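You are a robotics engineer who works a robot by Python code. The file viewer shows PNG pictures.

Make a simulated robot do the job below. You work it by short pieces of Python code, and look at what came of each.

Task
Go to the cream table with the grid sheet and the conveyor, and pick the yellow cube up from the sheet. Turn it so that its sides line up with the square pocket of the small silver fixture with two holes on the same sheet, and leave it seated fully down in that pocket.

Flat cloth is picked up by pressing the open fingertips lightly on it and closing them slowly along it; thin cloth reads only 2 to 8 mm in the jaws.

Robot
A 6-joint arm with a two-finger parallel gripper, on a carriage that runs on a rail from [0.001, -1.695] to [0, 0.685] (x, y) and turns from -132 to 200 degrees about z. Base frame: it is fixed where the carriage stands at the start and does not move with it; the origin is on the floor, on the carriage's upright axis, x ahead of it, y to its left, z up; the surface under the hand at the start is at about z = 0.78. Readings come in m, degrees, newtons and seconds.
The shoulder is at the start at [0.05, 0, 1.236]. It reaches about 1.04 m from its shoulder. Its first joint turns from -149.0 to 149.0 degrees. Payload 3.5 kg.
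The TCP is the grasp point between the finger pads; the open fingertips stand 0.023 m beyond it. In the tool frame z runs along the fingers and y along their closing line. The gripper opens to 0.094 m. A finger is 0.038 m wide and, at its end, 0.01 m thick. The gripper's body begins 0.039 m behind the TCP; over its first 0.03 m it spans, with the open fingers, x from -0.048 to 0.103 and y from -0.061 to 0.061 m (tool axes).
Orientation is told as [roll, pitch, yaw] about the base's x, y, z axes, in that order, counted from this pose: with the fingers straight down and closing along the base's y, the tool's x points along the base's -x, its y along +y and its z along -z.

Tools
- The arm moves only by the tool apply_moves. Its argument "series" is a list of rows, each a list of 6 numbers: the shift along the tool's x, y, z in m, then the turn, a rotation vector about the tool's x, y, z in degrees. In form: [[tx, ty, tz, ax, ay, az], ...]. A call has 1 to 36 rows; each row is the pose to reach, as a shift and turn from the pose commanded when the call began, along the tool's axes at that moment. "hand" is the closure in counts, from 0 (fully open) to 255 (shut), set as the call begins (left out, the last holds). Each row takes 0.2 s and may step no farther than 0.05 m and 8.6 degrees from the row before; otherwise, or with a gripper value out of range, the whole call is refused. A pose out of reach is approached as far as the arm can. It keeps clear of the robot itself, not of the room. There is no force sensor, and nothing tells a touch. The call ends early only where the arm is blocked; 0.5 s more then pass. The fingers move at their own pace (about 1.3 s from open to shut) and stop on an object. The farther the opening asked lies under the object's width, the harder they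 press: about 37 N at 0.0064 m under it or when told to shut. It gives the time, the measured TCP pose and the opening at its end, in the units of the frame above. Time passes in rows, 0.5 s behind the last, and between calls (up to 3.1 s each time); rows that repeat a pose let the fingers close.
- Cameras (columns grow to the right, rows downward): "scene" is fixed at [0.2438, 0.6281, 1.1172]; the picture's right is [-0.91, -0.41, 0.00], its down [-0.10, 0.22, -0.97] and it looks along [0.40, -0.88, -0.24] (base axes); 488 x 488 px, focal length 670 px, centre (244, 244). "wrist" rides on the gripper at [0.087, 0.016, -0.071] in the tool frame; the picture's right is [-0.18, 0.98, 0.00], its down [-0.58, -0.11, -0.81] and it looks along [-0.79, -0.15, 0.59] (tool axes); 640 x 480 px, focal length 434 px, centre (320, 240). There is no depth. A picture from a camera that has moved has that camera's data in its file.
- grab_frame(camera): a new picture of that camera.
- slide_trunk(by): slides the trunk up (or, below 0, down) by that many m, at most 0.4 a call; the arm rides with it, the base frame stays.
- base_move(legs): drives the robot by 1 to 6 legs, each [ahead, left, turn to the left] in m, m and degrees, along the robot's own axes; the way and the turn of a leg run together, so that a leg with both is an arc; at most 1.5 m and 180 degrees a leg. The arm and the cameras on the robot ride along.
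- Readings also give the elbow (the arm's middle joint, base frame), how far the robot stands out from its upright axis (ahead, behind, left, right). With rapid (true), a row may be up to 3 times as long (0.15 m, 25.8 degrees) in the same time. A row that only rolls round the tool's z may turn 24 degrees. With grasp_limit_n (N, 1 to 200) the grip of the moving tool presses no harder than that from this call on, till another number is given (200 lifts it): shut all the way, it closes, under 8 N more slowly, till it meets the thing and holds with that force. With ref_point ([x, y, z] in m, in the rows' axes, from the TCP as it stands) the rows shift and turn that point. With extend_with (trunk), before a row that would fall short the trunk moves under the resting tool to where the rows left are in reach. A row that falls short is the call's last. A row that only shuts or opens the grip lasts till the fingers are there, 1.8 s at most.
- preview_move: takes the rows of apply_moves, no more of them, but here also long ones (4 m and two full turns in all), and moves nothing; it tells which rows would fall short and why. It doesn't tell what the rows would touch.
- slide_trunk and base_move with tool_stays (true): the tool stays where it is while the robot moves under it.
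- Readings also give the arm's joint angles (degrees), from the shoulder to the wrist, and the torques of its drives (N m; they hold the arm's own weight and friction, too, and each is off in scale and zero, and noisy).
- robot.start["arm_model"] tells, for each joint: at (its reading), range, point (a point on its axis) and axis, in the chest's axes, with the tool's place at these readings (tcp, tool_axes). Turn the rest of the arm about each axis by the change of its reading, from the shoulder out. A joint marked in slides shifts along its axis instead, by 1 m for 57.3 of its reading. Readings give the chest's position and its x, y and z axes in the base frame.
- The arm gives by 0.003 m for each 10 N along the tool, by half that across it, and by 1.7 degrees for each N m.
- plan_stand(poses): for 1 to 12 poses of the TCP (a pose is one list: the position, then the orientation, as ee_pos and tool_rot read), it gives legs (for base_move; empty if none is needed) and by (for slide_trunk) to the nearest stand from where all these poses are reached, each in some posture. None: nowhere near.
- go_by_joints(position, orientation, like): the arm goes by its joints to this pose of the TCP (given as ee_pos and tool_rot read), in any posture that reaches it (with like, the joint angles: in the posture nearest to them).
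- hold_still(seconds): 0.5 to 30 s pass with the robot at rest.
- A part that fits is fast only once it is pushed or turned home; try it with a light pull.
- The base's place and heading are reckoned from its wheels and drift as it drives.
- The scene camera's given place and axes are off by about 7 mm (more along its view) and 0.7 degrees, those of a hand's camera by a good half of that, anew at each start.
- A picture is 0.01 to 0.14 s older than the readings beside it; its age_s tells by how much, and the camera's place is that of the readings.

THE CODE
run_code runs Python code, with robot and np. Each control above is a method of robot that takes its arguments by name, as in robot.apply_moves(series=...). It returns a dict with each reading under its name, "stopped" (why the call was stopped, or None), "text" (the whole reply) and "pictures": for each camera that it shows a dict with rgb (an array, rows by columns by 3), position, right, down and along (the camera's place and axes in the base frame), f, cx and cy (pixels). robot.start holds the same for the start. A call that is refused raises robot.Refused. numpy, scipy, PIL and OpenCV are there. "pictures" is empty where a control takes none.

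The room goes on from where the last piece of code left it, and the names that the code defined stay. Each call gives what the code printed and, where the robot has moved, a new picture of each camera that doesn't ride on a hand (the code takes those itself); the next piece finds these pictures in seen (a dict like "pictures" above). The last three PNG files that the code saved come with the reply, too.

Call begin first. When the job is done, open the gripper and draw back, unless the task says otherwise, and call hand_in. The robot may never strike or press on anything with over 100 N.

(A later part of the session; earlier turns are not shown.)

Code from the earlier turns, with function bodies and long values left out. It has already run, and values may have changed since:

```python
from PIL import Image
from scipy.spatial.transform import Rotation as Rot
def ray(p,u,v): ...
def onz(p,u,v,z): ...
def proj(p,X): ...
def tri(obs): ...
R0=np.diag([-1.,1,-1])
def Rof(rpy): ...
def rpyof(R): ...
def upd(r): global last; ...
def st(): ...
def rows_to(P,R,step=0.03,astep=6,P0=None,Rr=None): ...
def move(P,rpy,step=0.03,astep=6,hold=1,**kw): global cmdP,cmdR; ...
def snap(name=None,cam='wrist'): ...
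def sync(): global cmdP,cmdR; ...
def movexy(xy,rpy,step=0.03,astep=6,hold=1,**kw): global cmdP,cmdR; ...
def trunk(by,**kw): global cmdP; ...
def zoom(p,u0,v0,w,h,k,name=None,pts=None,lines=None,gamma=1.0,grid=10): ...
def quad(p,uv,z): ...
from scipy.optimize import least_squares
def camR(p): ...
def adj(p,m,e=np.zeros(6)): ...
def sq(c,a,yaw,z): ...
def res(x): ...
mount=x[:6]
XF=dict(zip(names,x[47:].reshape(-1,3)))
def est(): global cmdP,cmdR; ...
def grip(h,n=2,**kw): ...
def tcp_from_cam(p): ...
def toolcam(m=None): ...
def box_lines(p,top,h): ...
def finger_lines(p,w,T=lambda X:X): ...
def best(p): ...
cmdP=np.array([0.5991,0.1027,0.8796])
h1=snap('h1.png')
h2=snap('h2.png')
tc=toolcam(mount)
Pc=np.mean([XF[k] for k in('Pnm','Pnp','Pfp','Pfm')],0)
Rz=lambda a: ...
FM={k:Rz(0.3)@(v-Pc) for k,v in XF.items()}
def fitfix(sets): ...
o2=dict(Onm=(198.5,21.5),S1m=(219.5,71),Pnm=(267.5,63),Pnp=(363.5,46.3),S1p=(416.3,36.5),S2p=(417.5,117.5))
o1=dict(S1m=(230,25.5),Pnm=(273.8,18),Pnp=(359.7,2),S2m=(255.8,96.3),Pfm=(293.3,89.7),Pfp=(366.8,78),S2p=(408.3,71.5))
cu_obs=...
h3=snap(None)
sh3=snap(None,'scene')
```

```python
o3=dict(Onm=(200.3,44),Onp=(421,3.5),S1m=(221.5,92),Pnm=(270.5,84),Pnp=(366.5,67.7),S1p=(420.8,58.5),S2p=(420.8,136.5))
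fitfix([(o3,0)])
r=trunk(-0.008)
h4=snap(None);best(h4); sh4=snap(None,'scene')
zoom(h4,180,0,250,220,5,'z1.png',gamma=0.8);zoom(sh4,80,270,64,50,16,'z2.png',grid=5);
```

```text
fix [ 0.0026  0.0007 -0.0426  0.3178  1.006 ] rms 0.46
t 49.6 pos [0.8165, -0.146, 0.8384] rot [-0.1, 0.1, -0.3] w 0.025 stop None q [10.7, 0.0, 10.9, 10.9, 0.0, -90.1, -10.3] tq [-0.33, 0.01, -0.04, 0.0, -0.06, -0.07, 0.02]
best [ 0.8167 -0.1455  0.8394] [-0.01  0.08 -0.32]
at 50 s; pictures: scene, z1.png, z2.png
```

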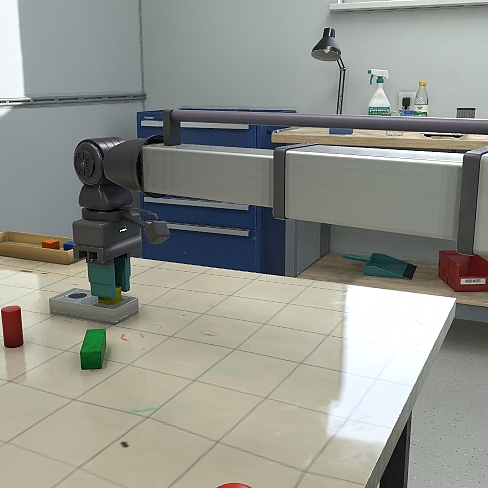

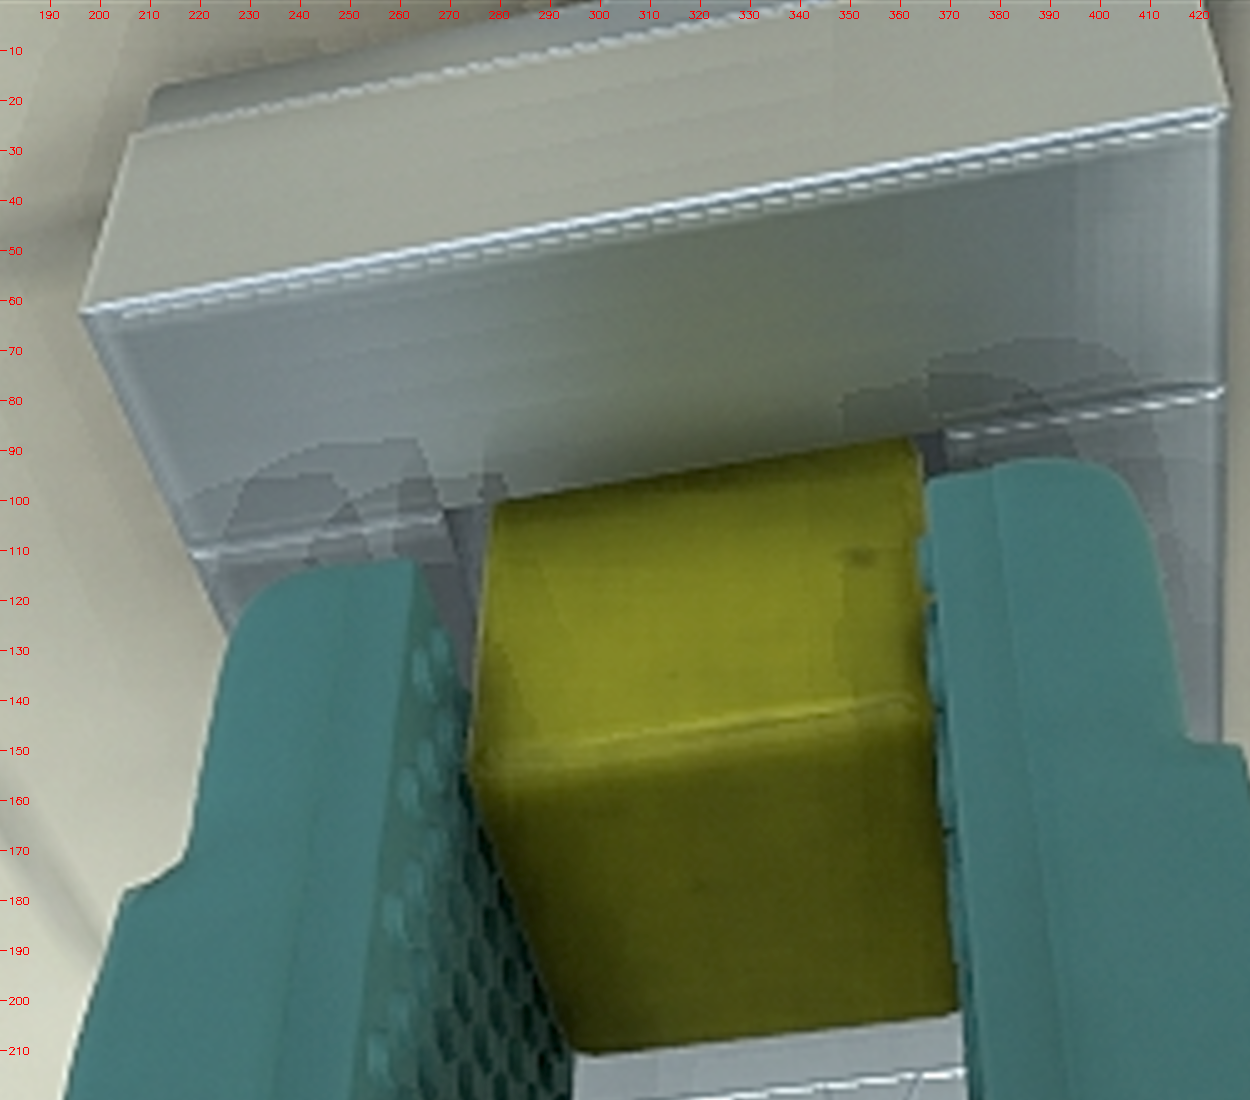

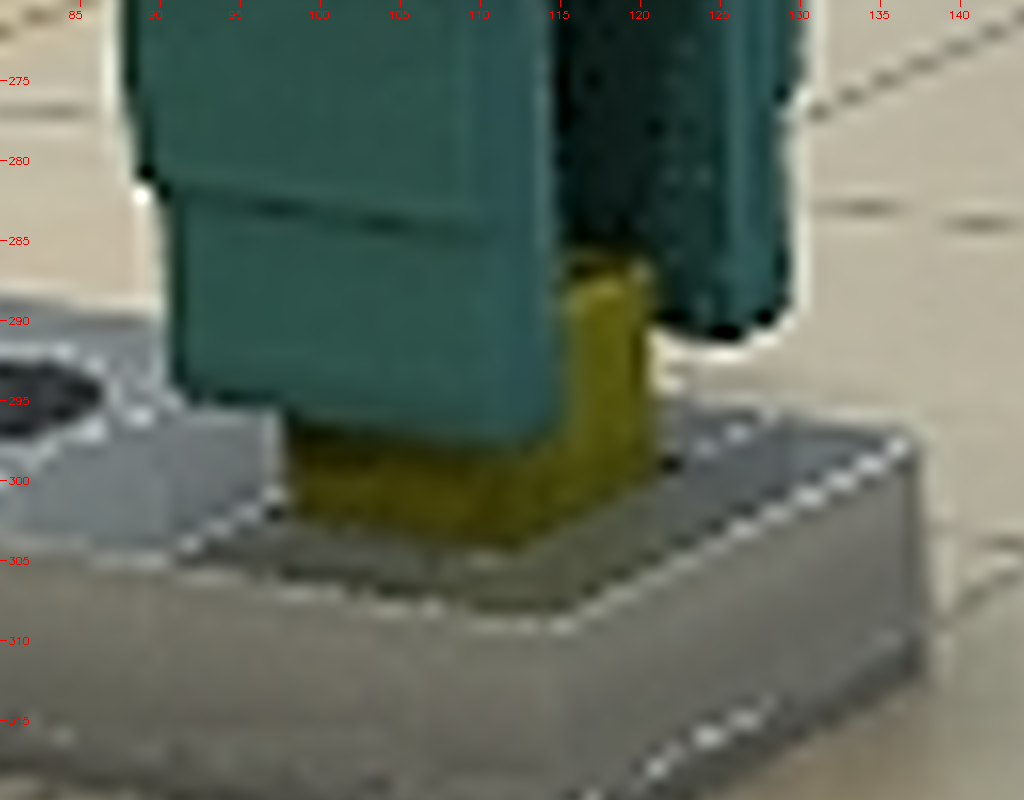

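```python
r=trunk(-0.0105)
h5=snap(None);best(h5); sh5=snap(None,'scene')
zoom(h5,170,0,270,220,5,'z1.png',gamma=0.8);zoom(sh5,80,275,64,50,16,'z2.png',grid=5);
```

```text
t 50.3 pos [0.8174, -0.1448, 0.8304] rot [-0.1, 0.1, -0.3] w 0.025 stop None q [10.7, 0.0, 10.9, 10.9, 0.0, -90.1, -10.4] tq [-0.12, 0.02, 0.04, 0.05, -0.02, -0.05, 0.01]
best [ 0.8174 -0.1445  0.8298] [-0.05  0.1  -0.32]
at 50 s; pictures: scene, z1.png, z2.png
```

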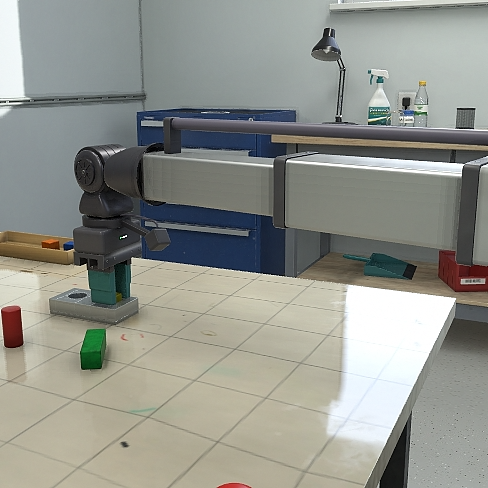

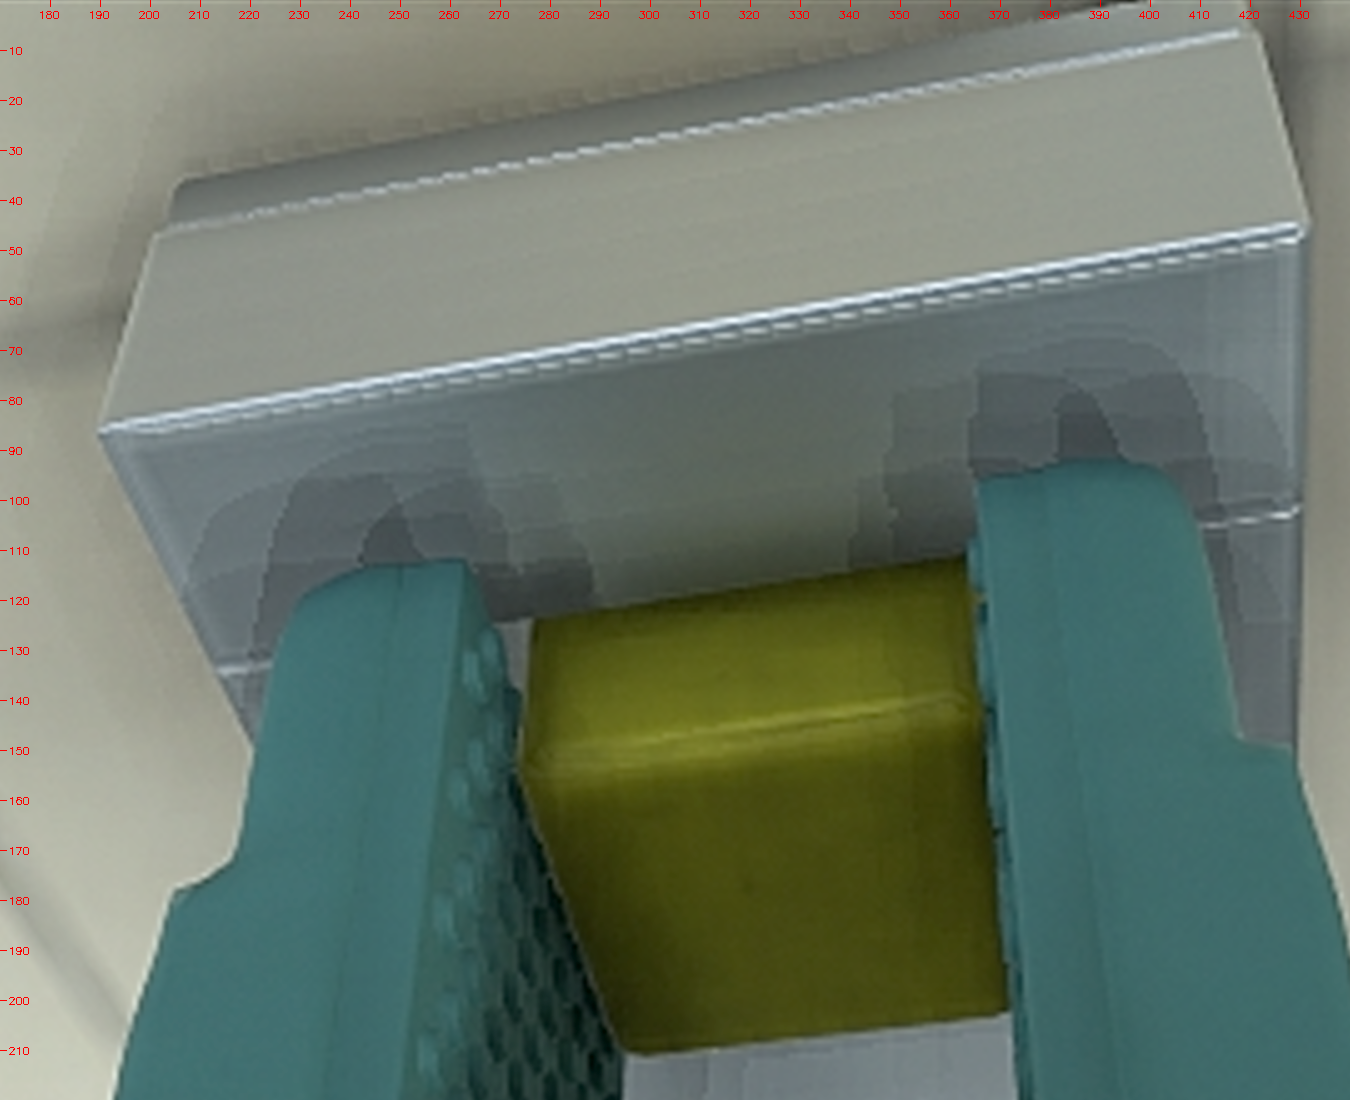

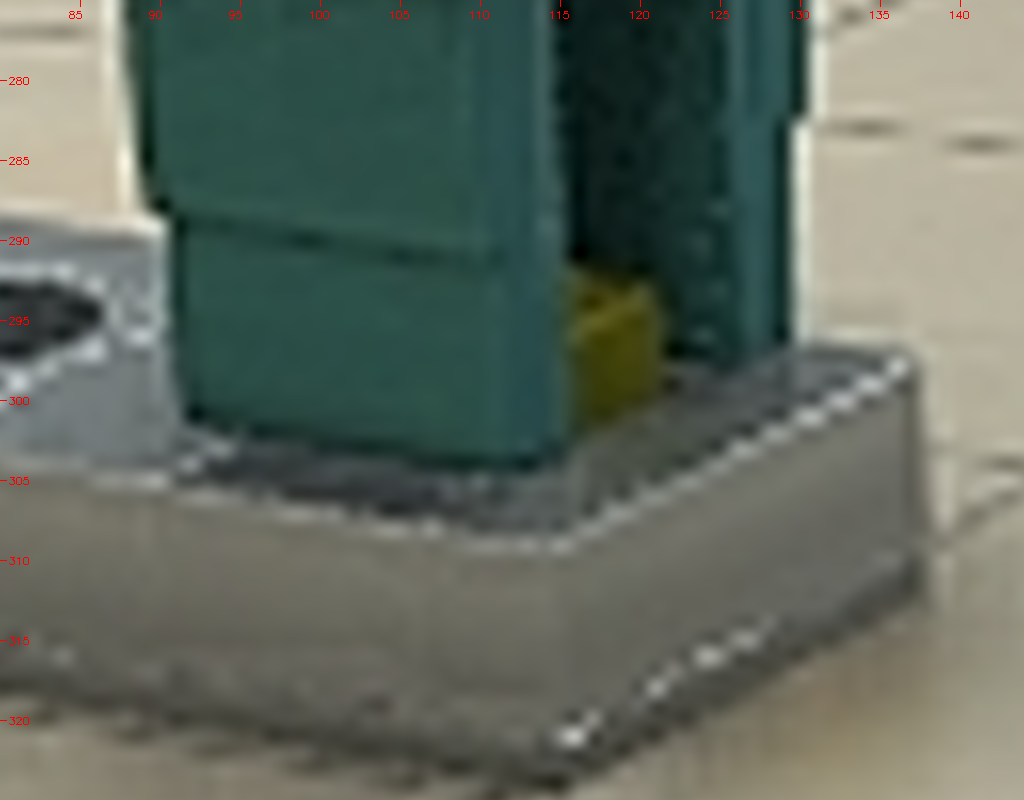

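```python
r=trunk(-0.0015)
h6=snap(None);best(h6)
r=grip(150,6)
h7=snap(None);best(h7)
zoom(h6,170,0,270,230,4,'z1.png',gamma=0.8);zoom(h7,170,0,270,230,4,'z2.png',gamma=0.8)
r=trunk(0.04)
h8=snap(None);best(h8); sh8=snap(None,'scene')
Image.fromarray(np.hstack([zoom(h8,200,0,230,200,4,gamma=0.8),zoom(sh8,80,275,64,50,16,grid=5)])).save('z3.png')
```

```text
t 50.9 pos [0.8157, -0.1452, 0.8286] rot [-0.1, 0.1, -0.3] w 0.025 stop None q [10.7, 0.0, 10.9, 10.9, 0.0, -90.1, -10.4] tq [-0.16, 0.01, 0.07, 0.16, -0.02, -0.05, 0.01]
best [ 0.8163 -0.1449  0.8284] [-0.08  0.12 -0.28]
t 52.9 pos [0.8157, -0.1452, 0.8286] rot [-0.1, 0.1, -0.3] w 0.0391 stop None q [10.7, 0.0, 10.9, 10.9, 0.0, -90.1, -10.4] tq [-0.33, 0.03, 0.28, 0.23, -0.01, -0.05, 0.01]
best [ 0.8163 -0.1449  0.8285] [-0.08  0.12 -0.28]
t 54.0 pos [0.8161, -0.1442, 0.8673] rot [-0.1, 0.1, -0.3] w 0.0391 stop None q [10.7, 0.0, 10.9, 10.9, 0.0, -90.1, -10.4] tq [-0.12, -0.01, 0.08, 0.1, -0.02, -0.05, 0.01]
best [ 0.8168 -0.1445  0.8669] [ 0.    0.08 -0.3 ]
at 54 s; pictures: scene, z1.png, z2.png, z3.png
```

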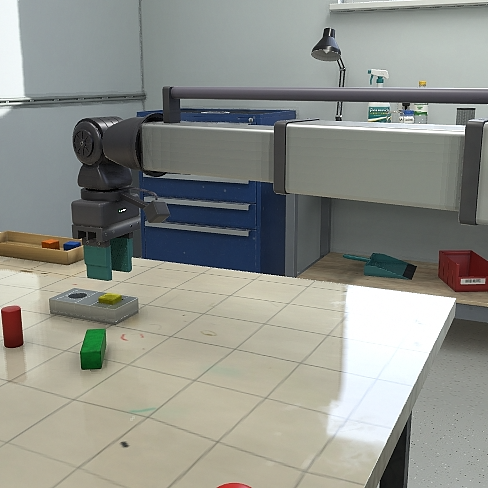

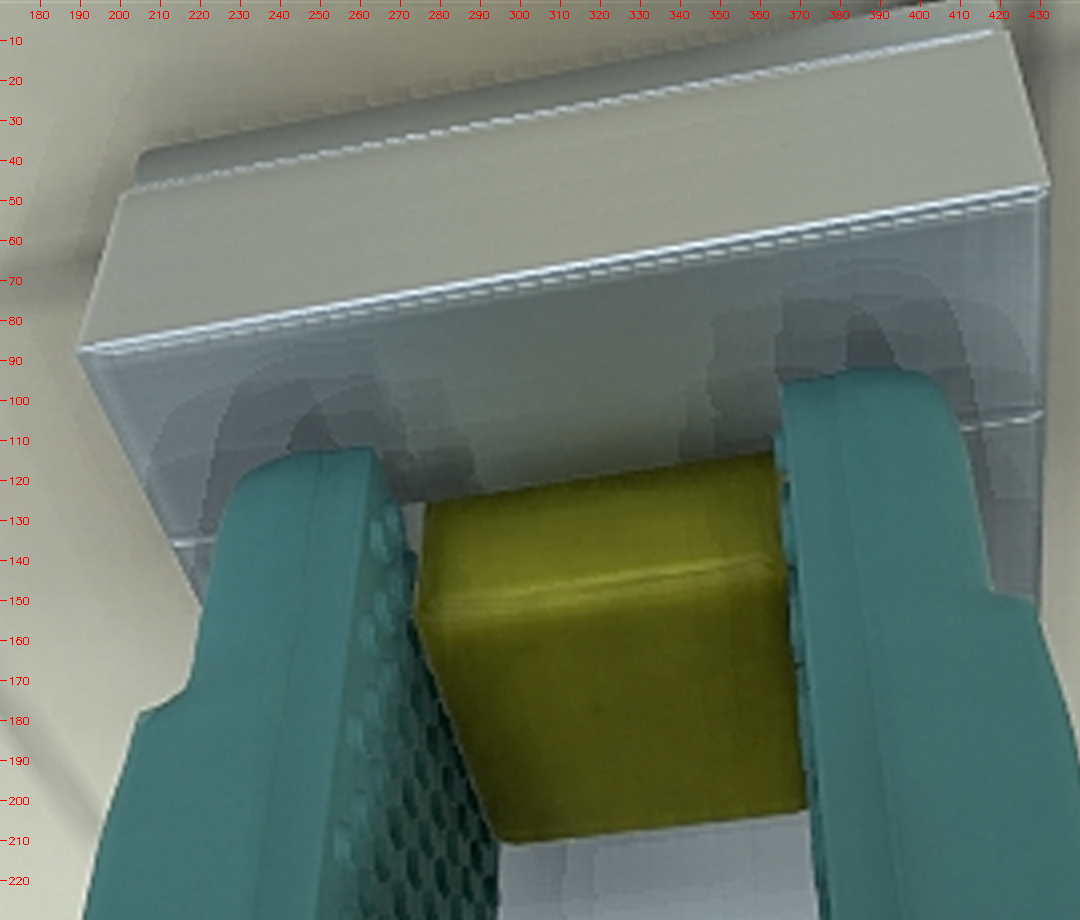

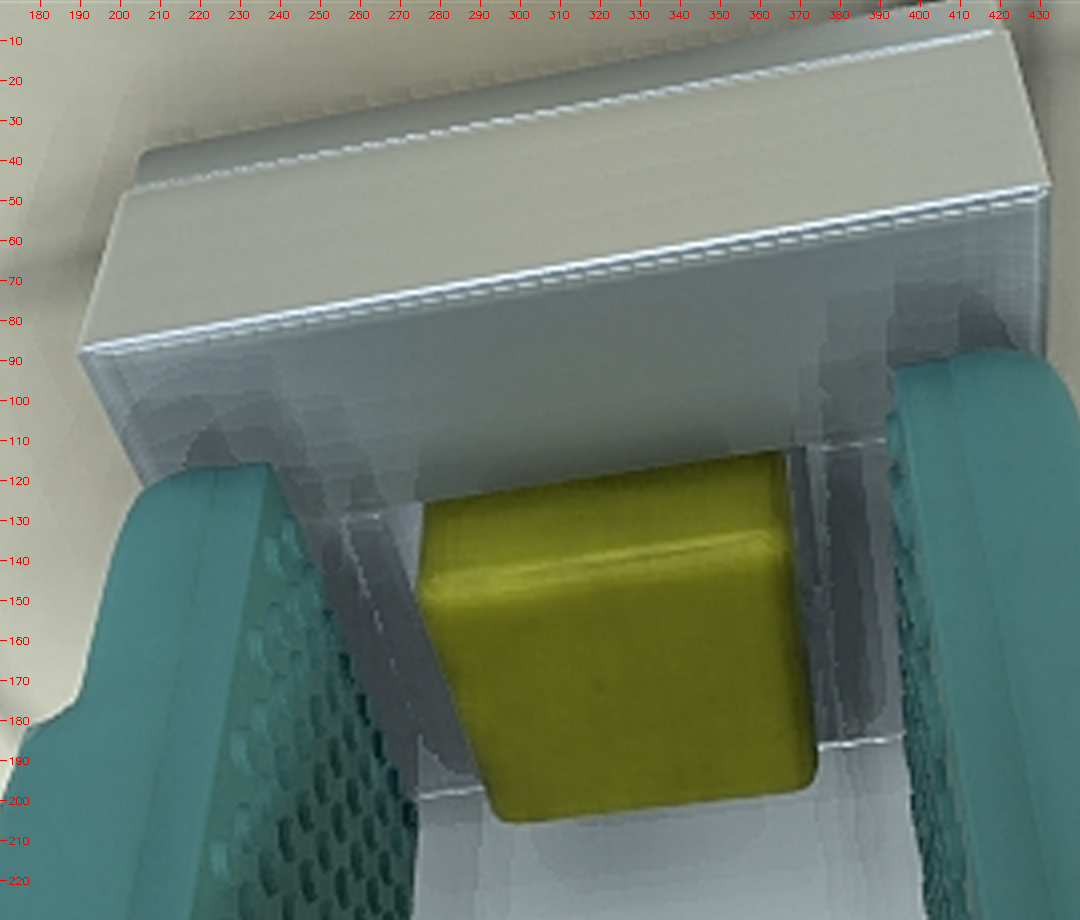

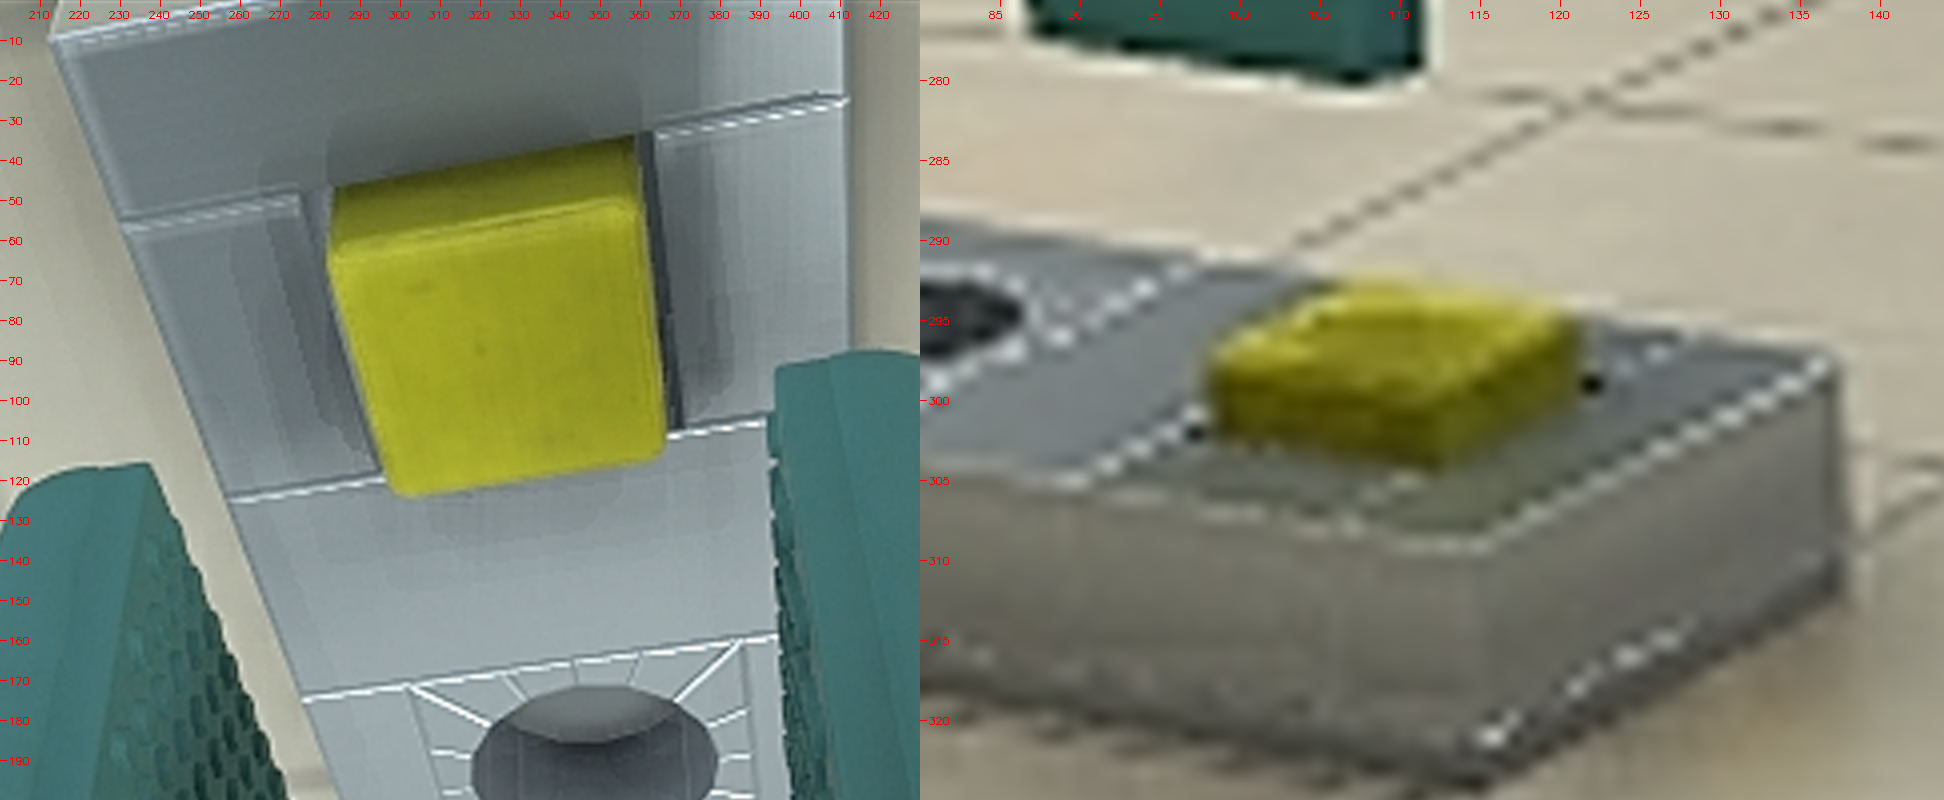

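```python
r=grip(0,6)
r=trunk(0.04)
r=movexy([0.79,-0.17],[0,0,50],hold=2)
k1=snap(None);best(k1)
top=Pc[2]
S=sq([0.8195,-0.1439],0.0246,-0.3,top+0.007)
zoom(k1,250,20,160,140,7,'z1.png');
```

```text
t 56.4 pos [0.8161, -0.1442, 0.8673] rot [-0.1, 0.1, -0.3] w 0.0939 stop None q [10.7, 0.0, 10.9, 10.9, 0.0, -90.1, -10.4] tq [-0.18, 0.02, -0.01, 0.19, -0.02, -0.04, 0.02]
t 57.5 pos [0.8177, -0.1445, 0.9069] rot [-0.1, 0.1, -0.3] w 0.0939 stop None q [10.7, 0.0, 10.9, 10.9, 0.0, -90.1, -10.3] tq [-0.15, 0.05, 0.11, 0.15, -0.02, -0.04, 0.0]
t 60.0 pos [0.7898, -0.171, 0.9089] rot [0.1, -0.1, 50.0] w 0.0939 stop None q [13.0, 0.0, 10.3, 10.3, 0.1, -90.0, -63.1] tq [0.24, 0.01, 0.21, 0.23, -0.06, -0.03, 0.05]
best [ 0.7898 -0.1709  0.9078] [ 0.12 -0.14 50.05]
at 60 s; pictures: scene, z1.png
```

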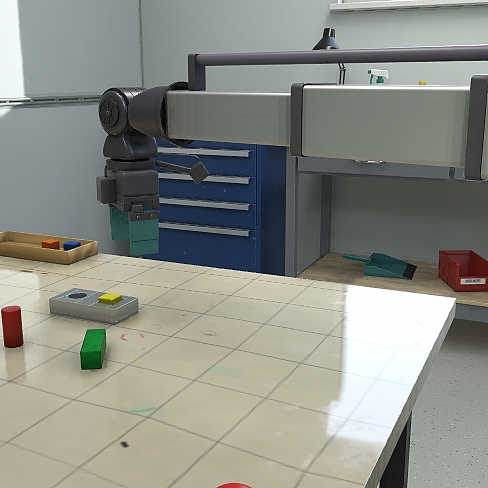

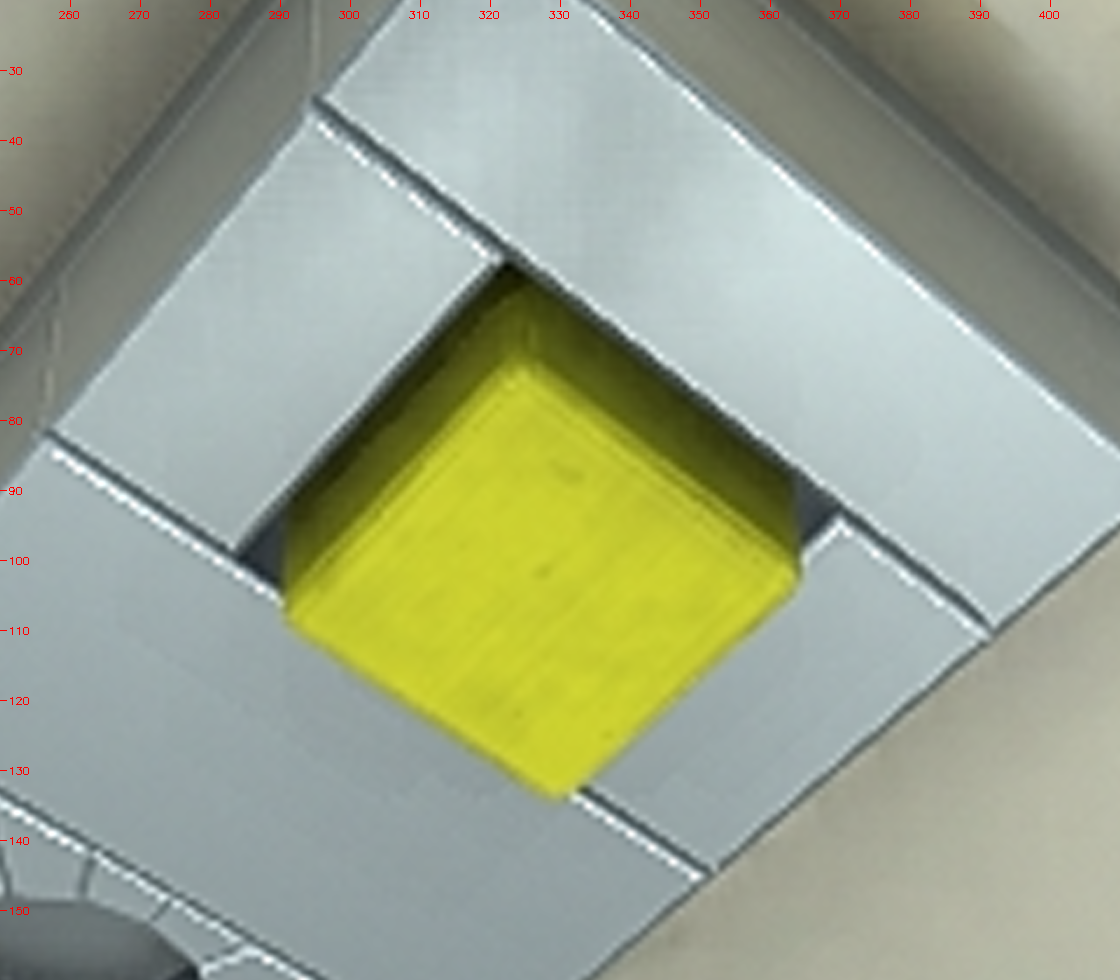

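```python
A=adj(h8,mount);B=adj(k1,mount)
fx=[tri([(A,*a),(B,*b)])[0] for a,b in [((230,57),(294.5,35)),((412.3,24),(392,110.7)),((275,48),(322.5,57)),((363.3,32.7),(370.3,93)),((256,124.5),(256,82))]]
cb=[tri([(A,*a),(B,*b)])[0] for a,b in [((281.7,63.5),(324.5,70.5)),((360.5,50.5),(365.5,102.5)),((366.5,114),(330,135)),((298,124.7),(289.5,108))]]
print(np.round(fx,4));print(np.round(cb,4));print('stands above top',np.mean(cb,0)[2]-np.mean(fx,0)[2])
r=trunk(0.12)
r=movexy([0.58,-0.05],[0,0,0],hold=2)
e=snap('e.png')
```

```text
[[ 0.8047 -0.1736  0.8046]
 [ 0.8052 -0.1141  0.8043]
 [ 0.805  -0.1582  0.8041]
 [ 0.8049 -0.1294  0.8045]
 [ 0.8336 -0.1739  0.8043]]
[[ 0.8064 -0.1561  0.8109]
 [ 0.8071 -0.1309  0.8105]
 [ 0.8312 -0.1316  0.8113]
 [ 0.831  -0.1565  0.8114]]
stands above top 0.006667593241513559
t 61.6 pos [0.7894, -0.1711, 1.0291] rot [0.2, -0.1, 50.0] w 0.0939 stop None q [13.0, 0.0, 10.3, 10.3, 0.1, -90.0, -63.0] tq [-0.17, -0.01, 0.34, 0.27, -0.03, -0.02, 0.0]
t 64.1 pos [0.5801, -0.0508, 1.028] rot [0.0, -0.3, 0.3] w 0.0939 stop None q [5.5, 0.0, 3.8, 3.8, -0.1, -89.7, -5.8] tq [0.21, 0.01, 0.65, 0.67, 0.02, -0.1, -0.03]
at 64 s; pictures: scene, e.png
```

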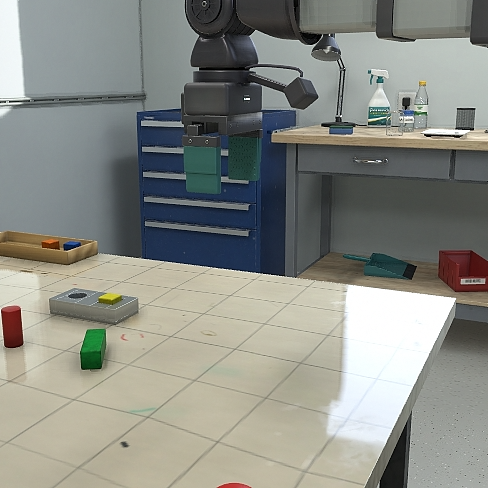

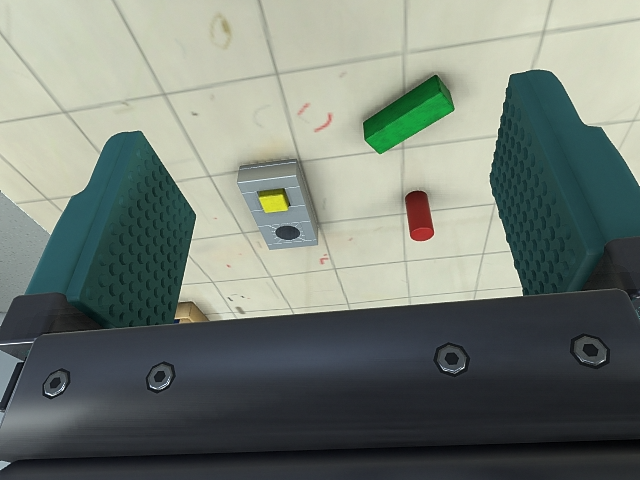

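Request:
hand_in()

```text
Handed in.
```

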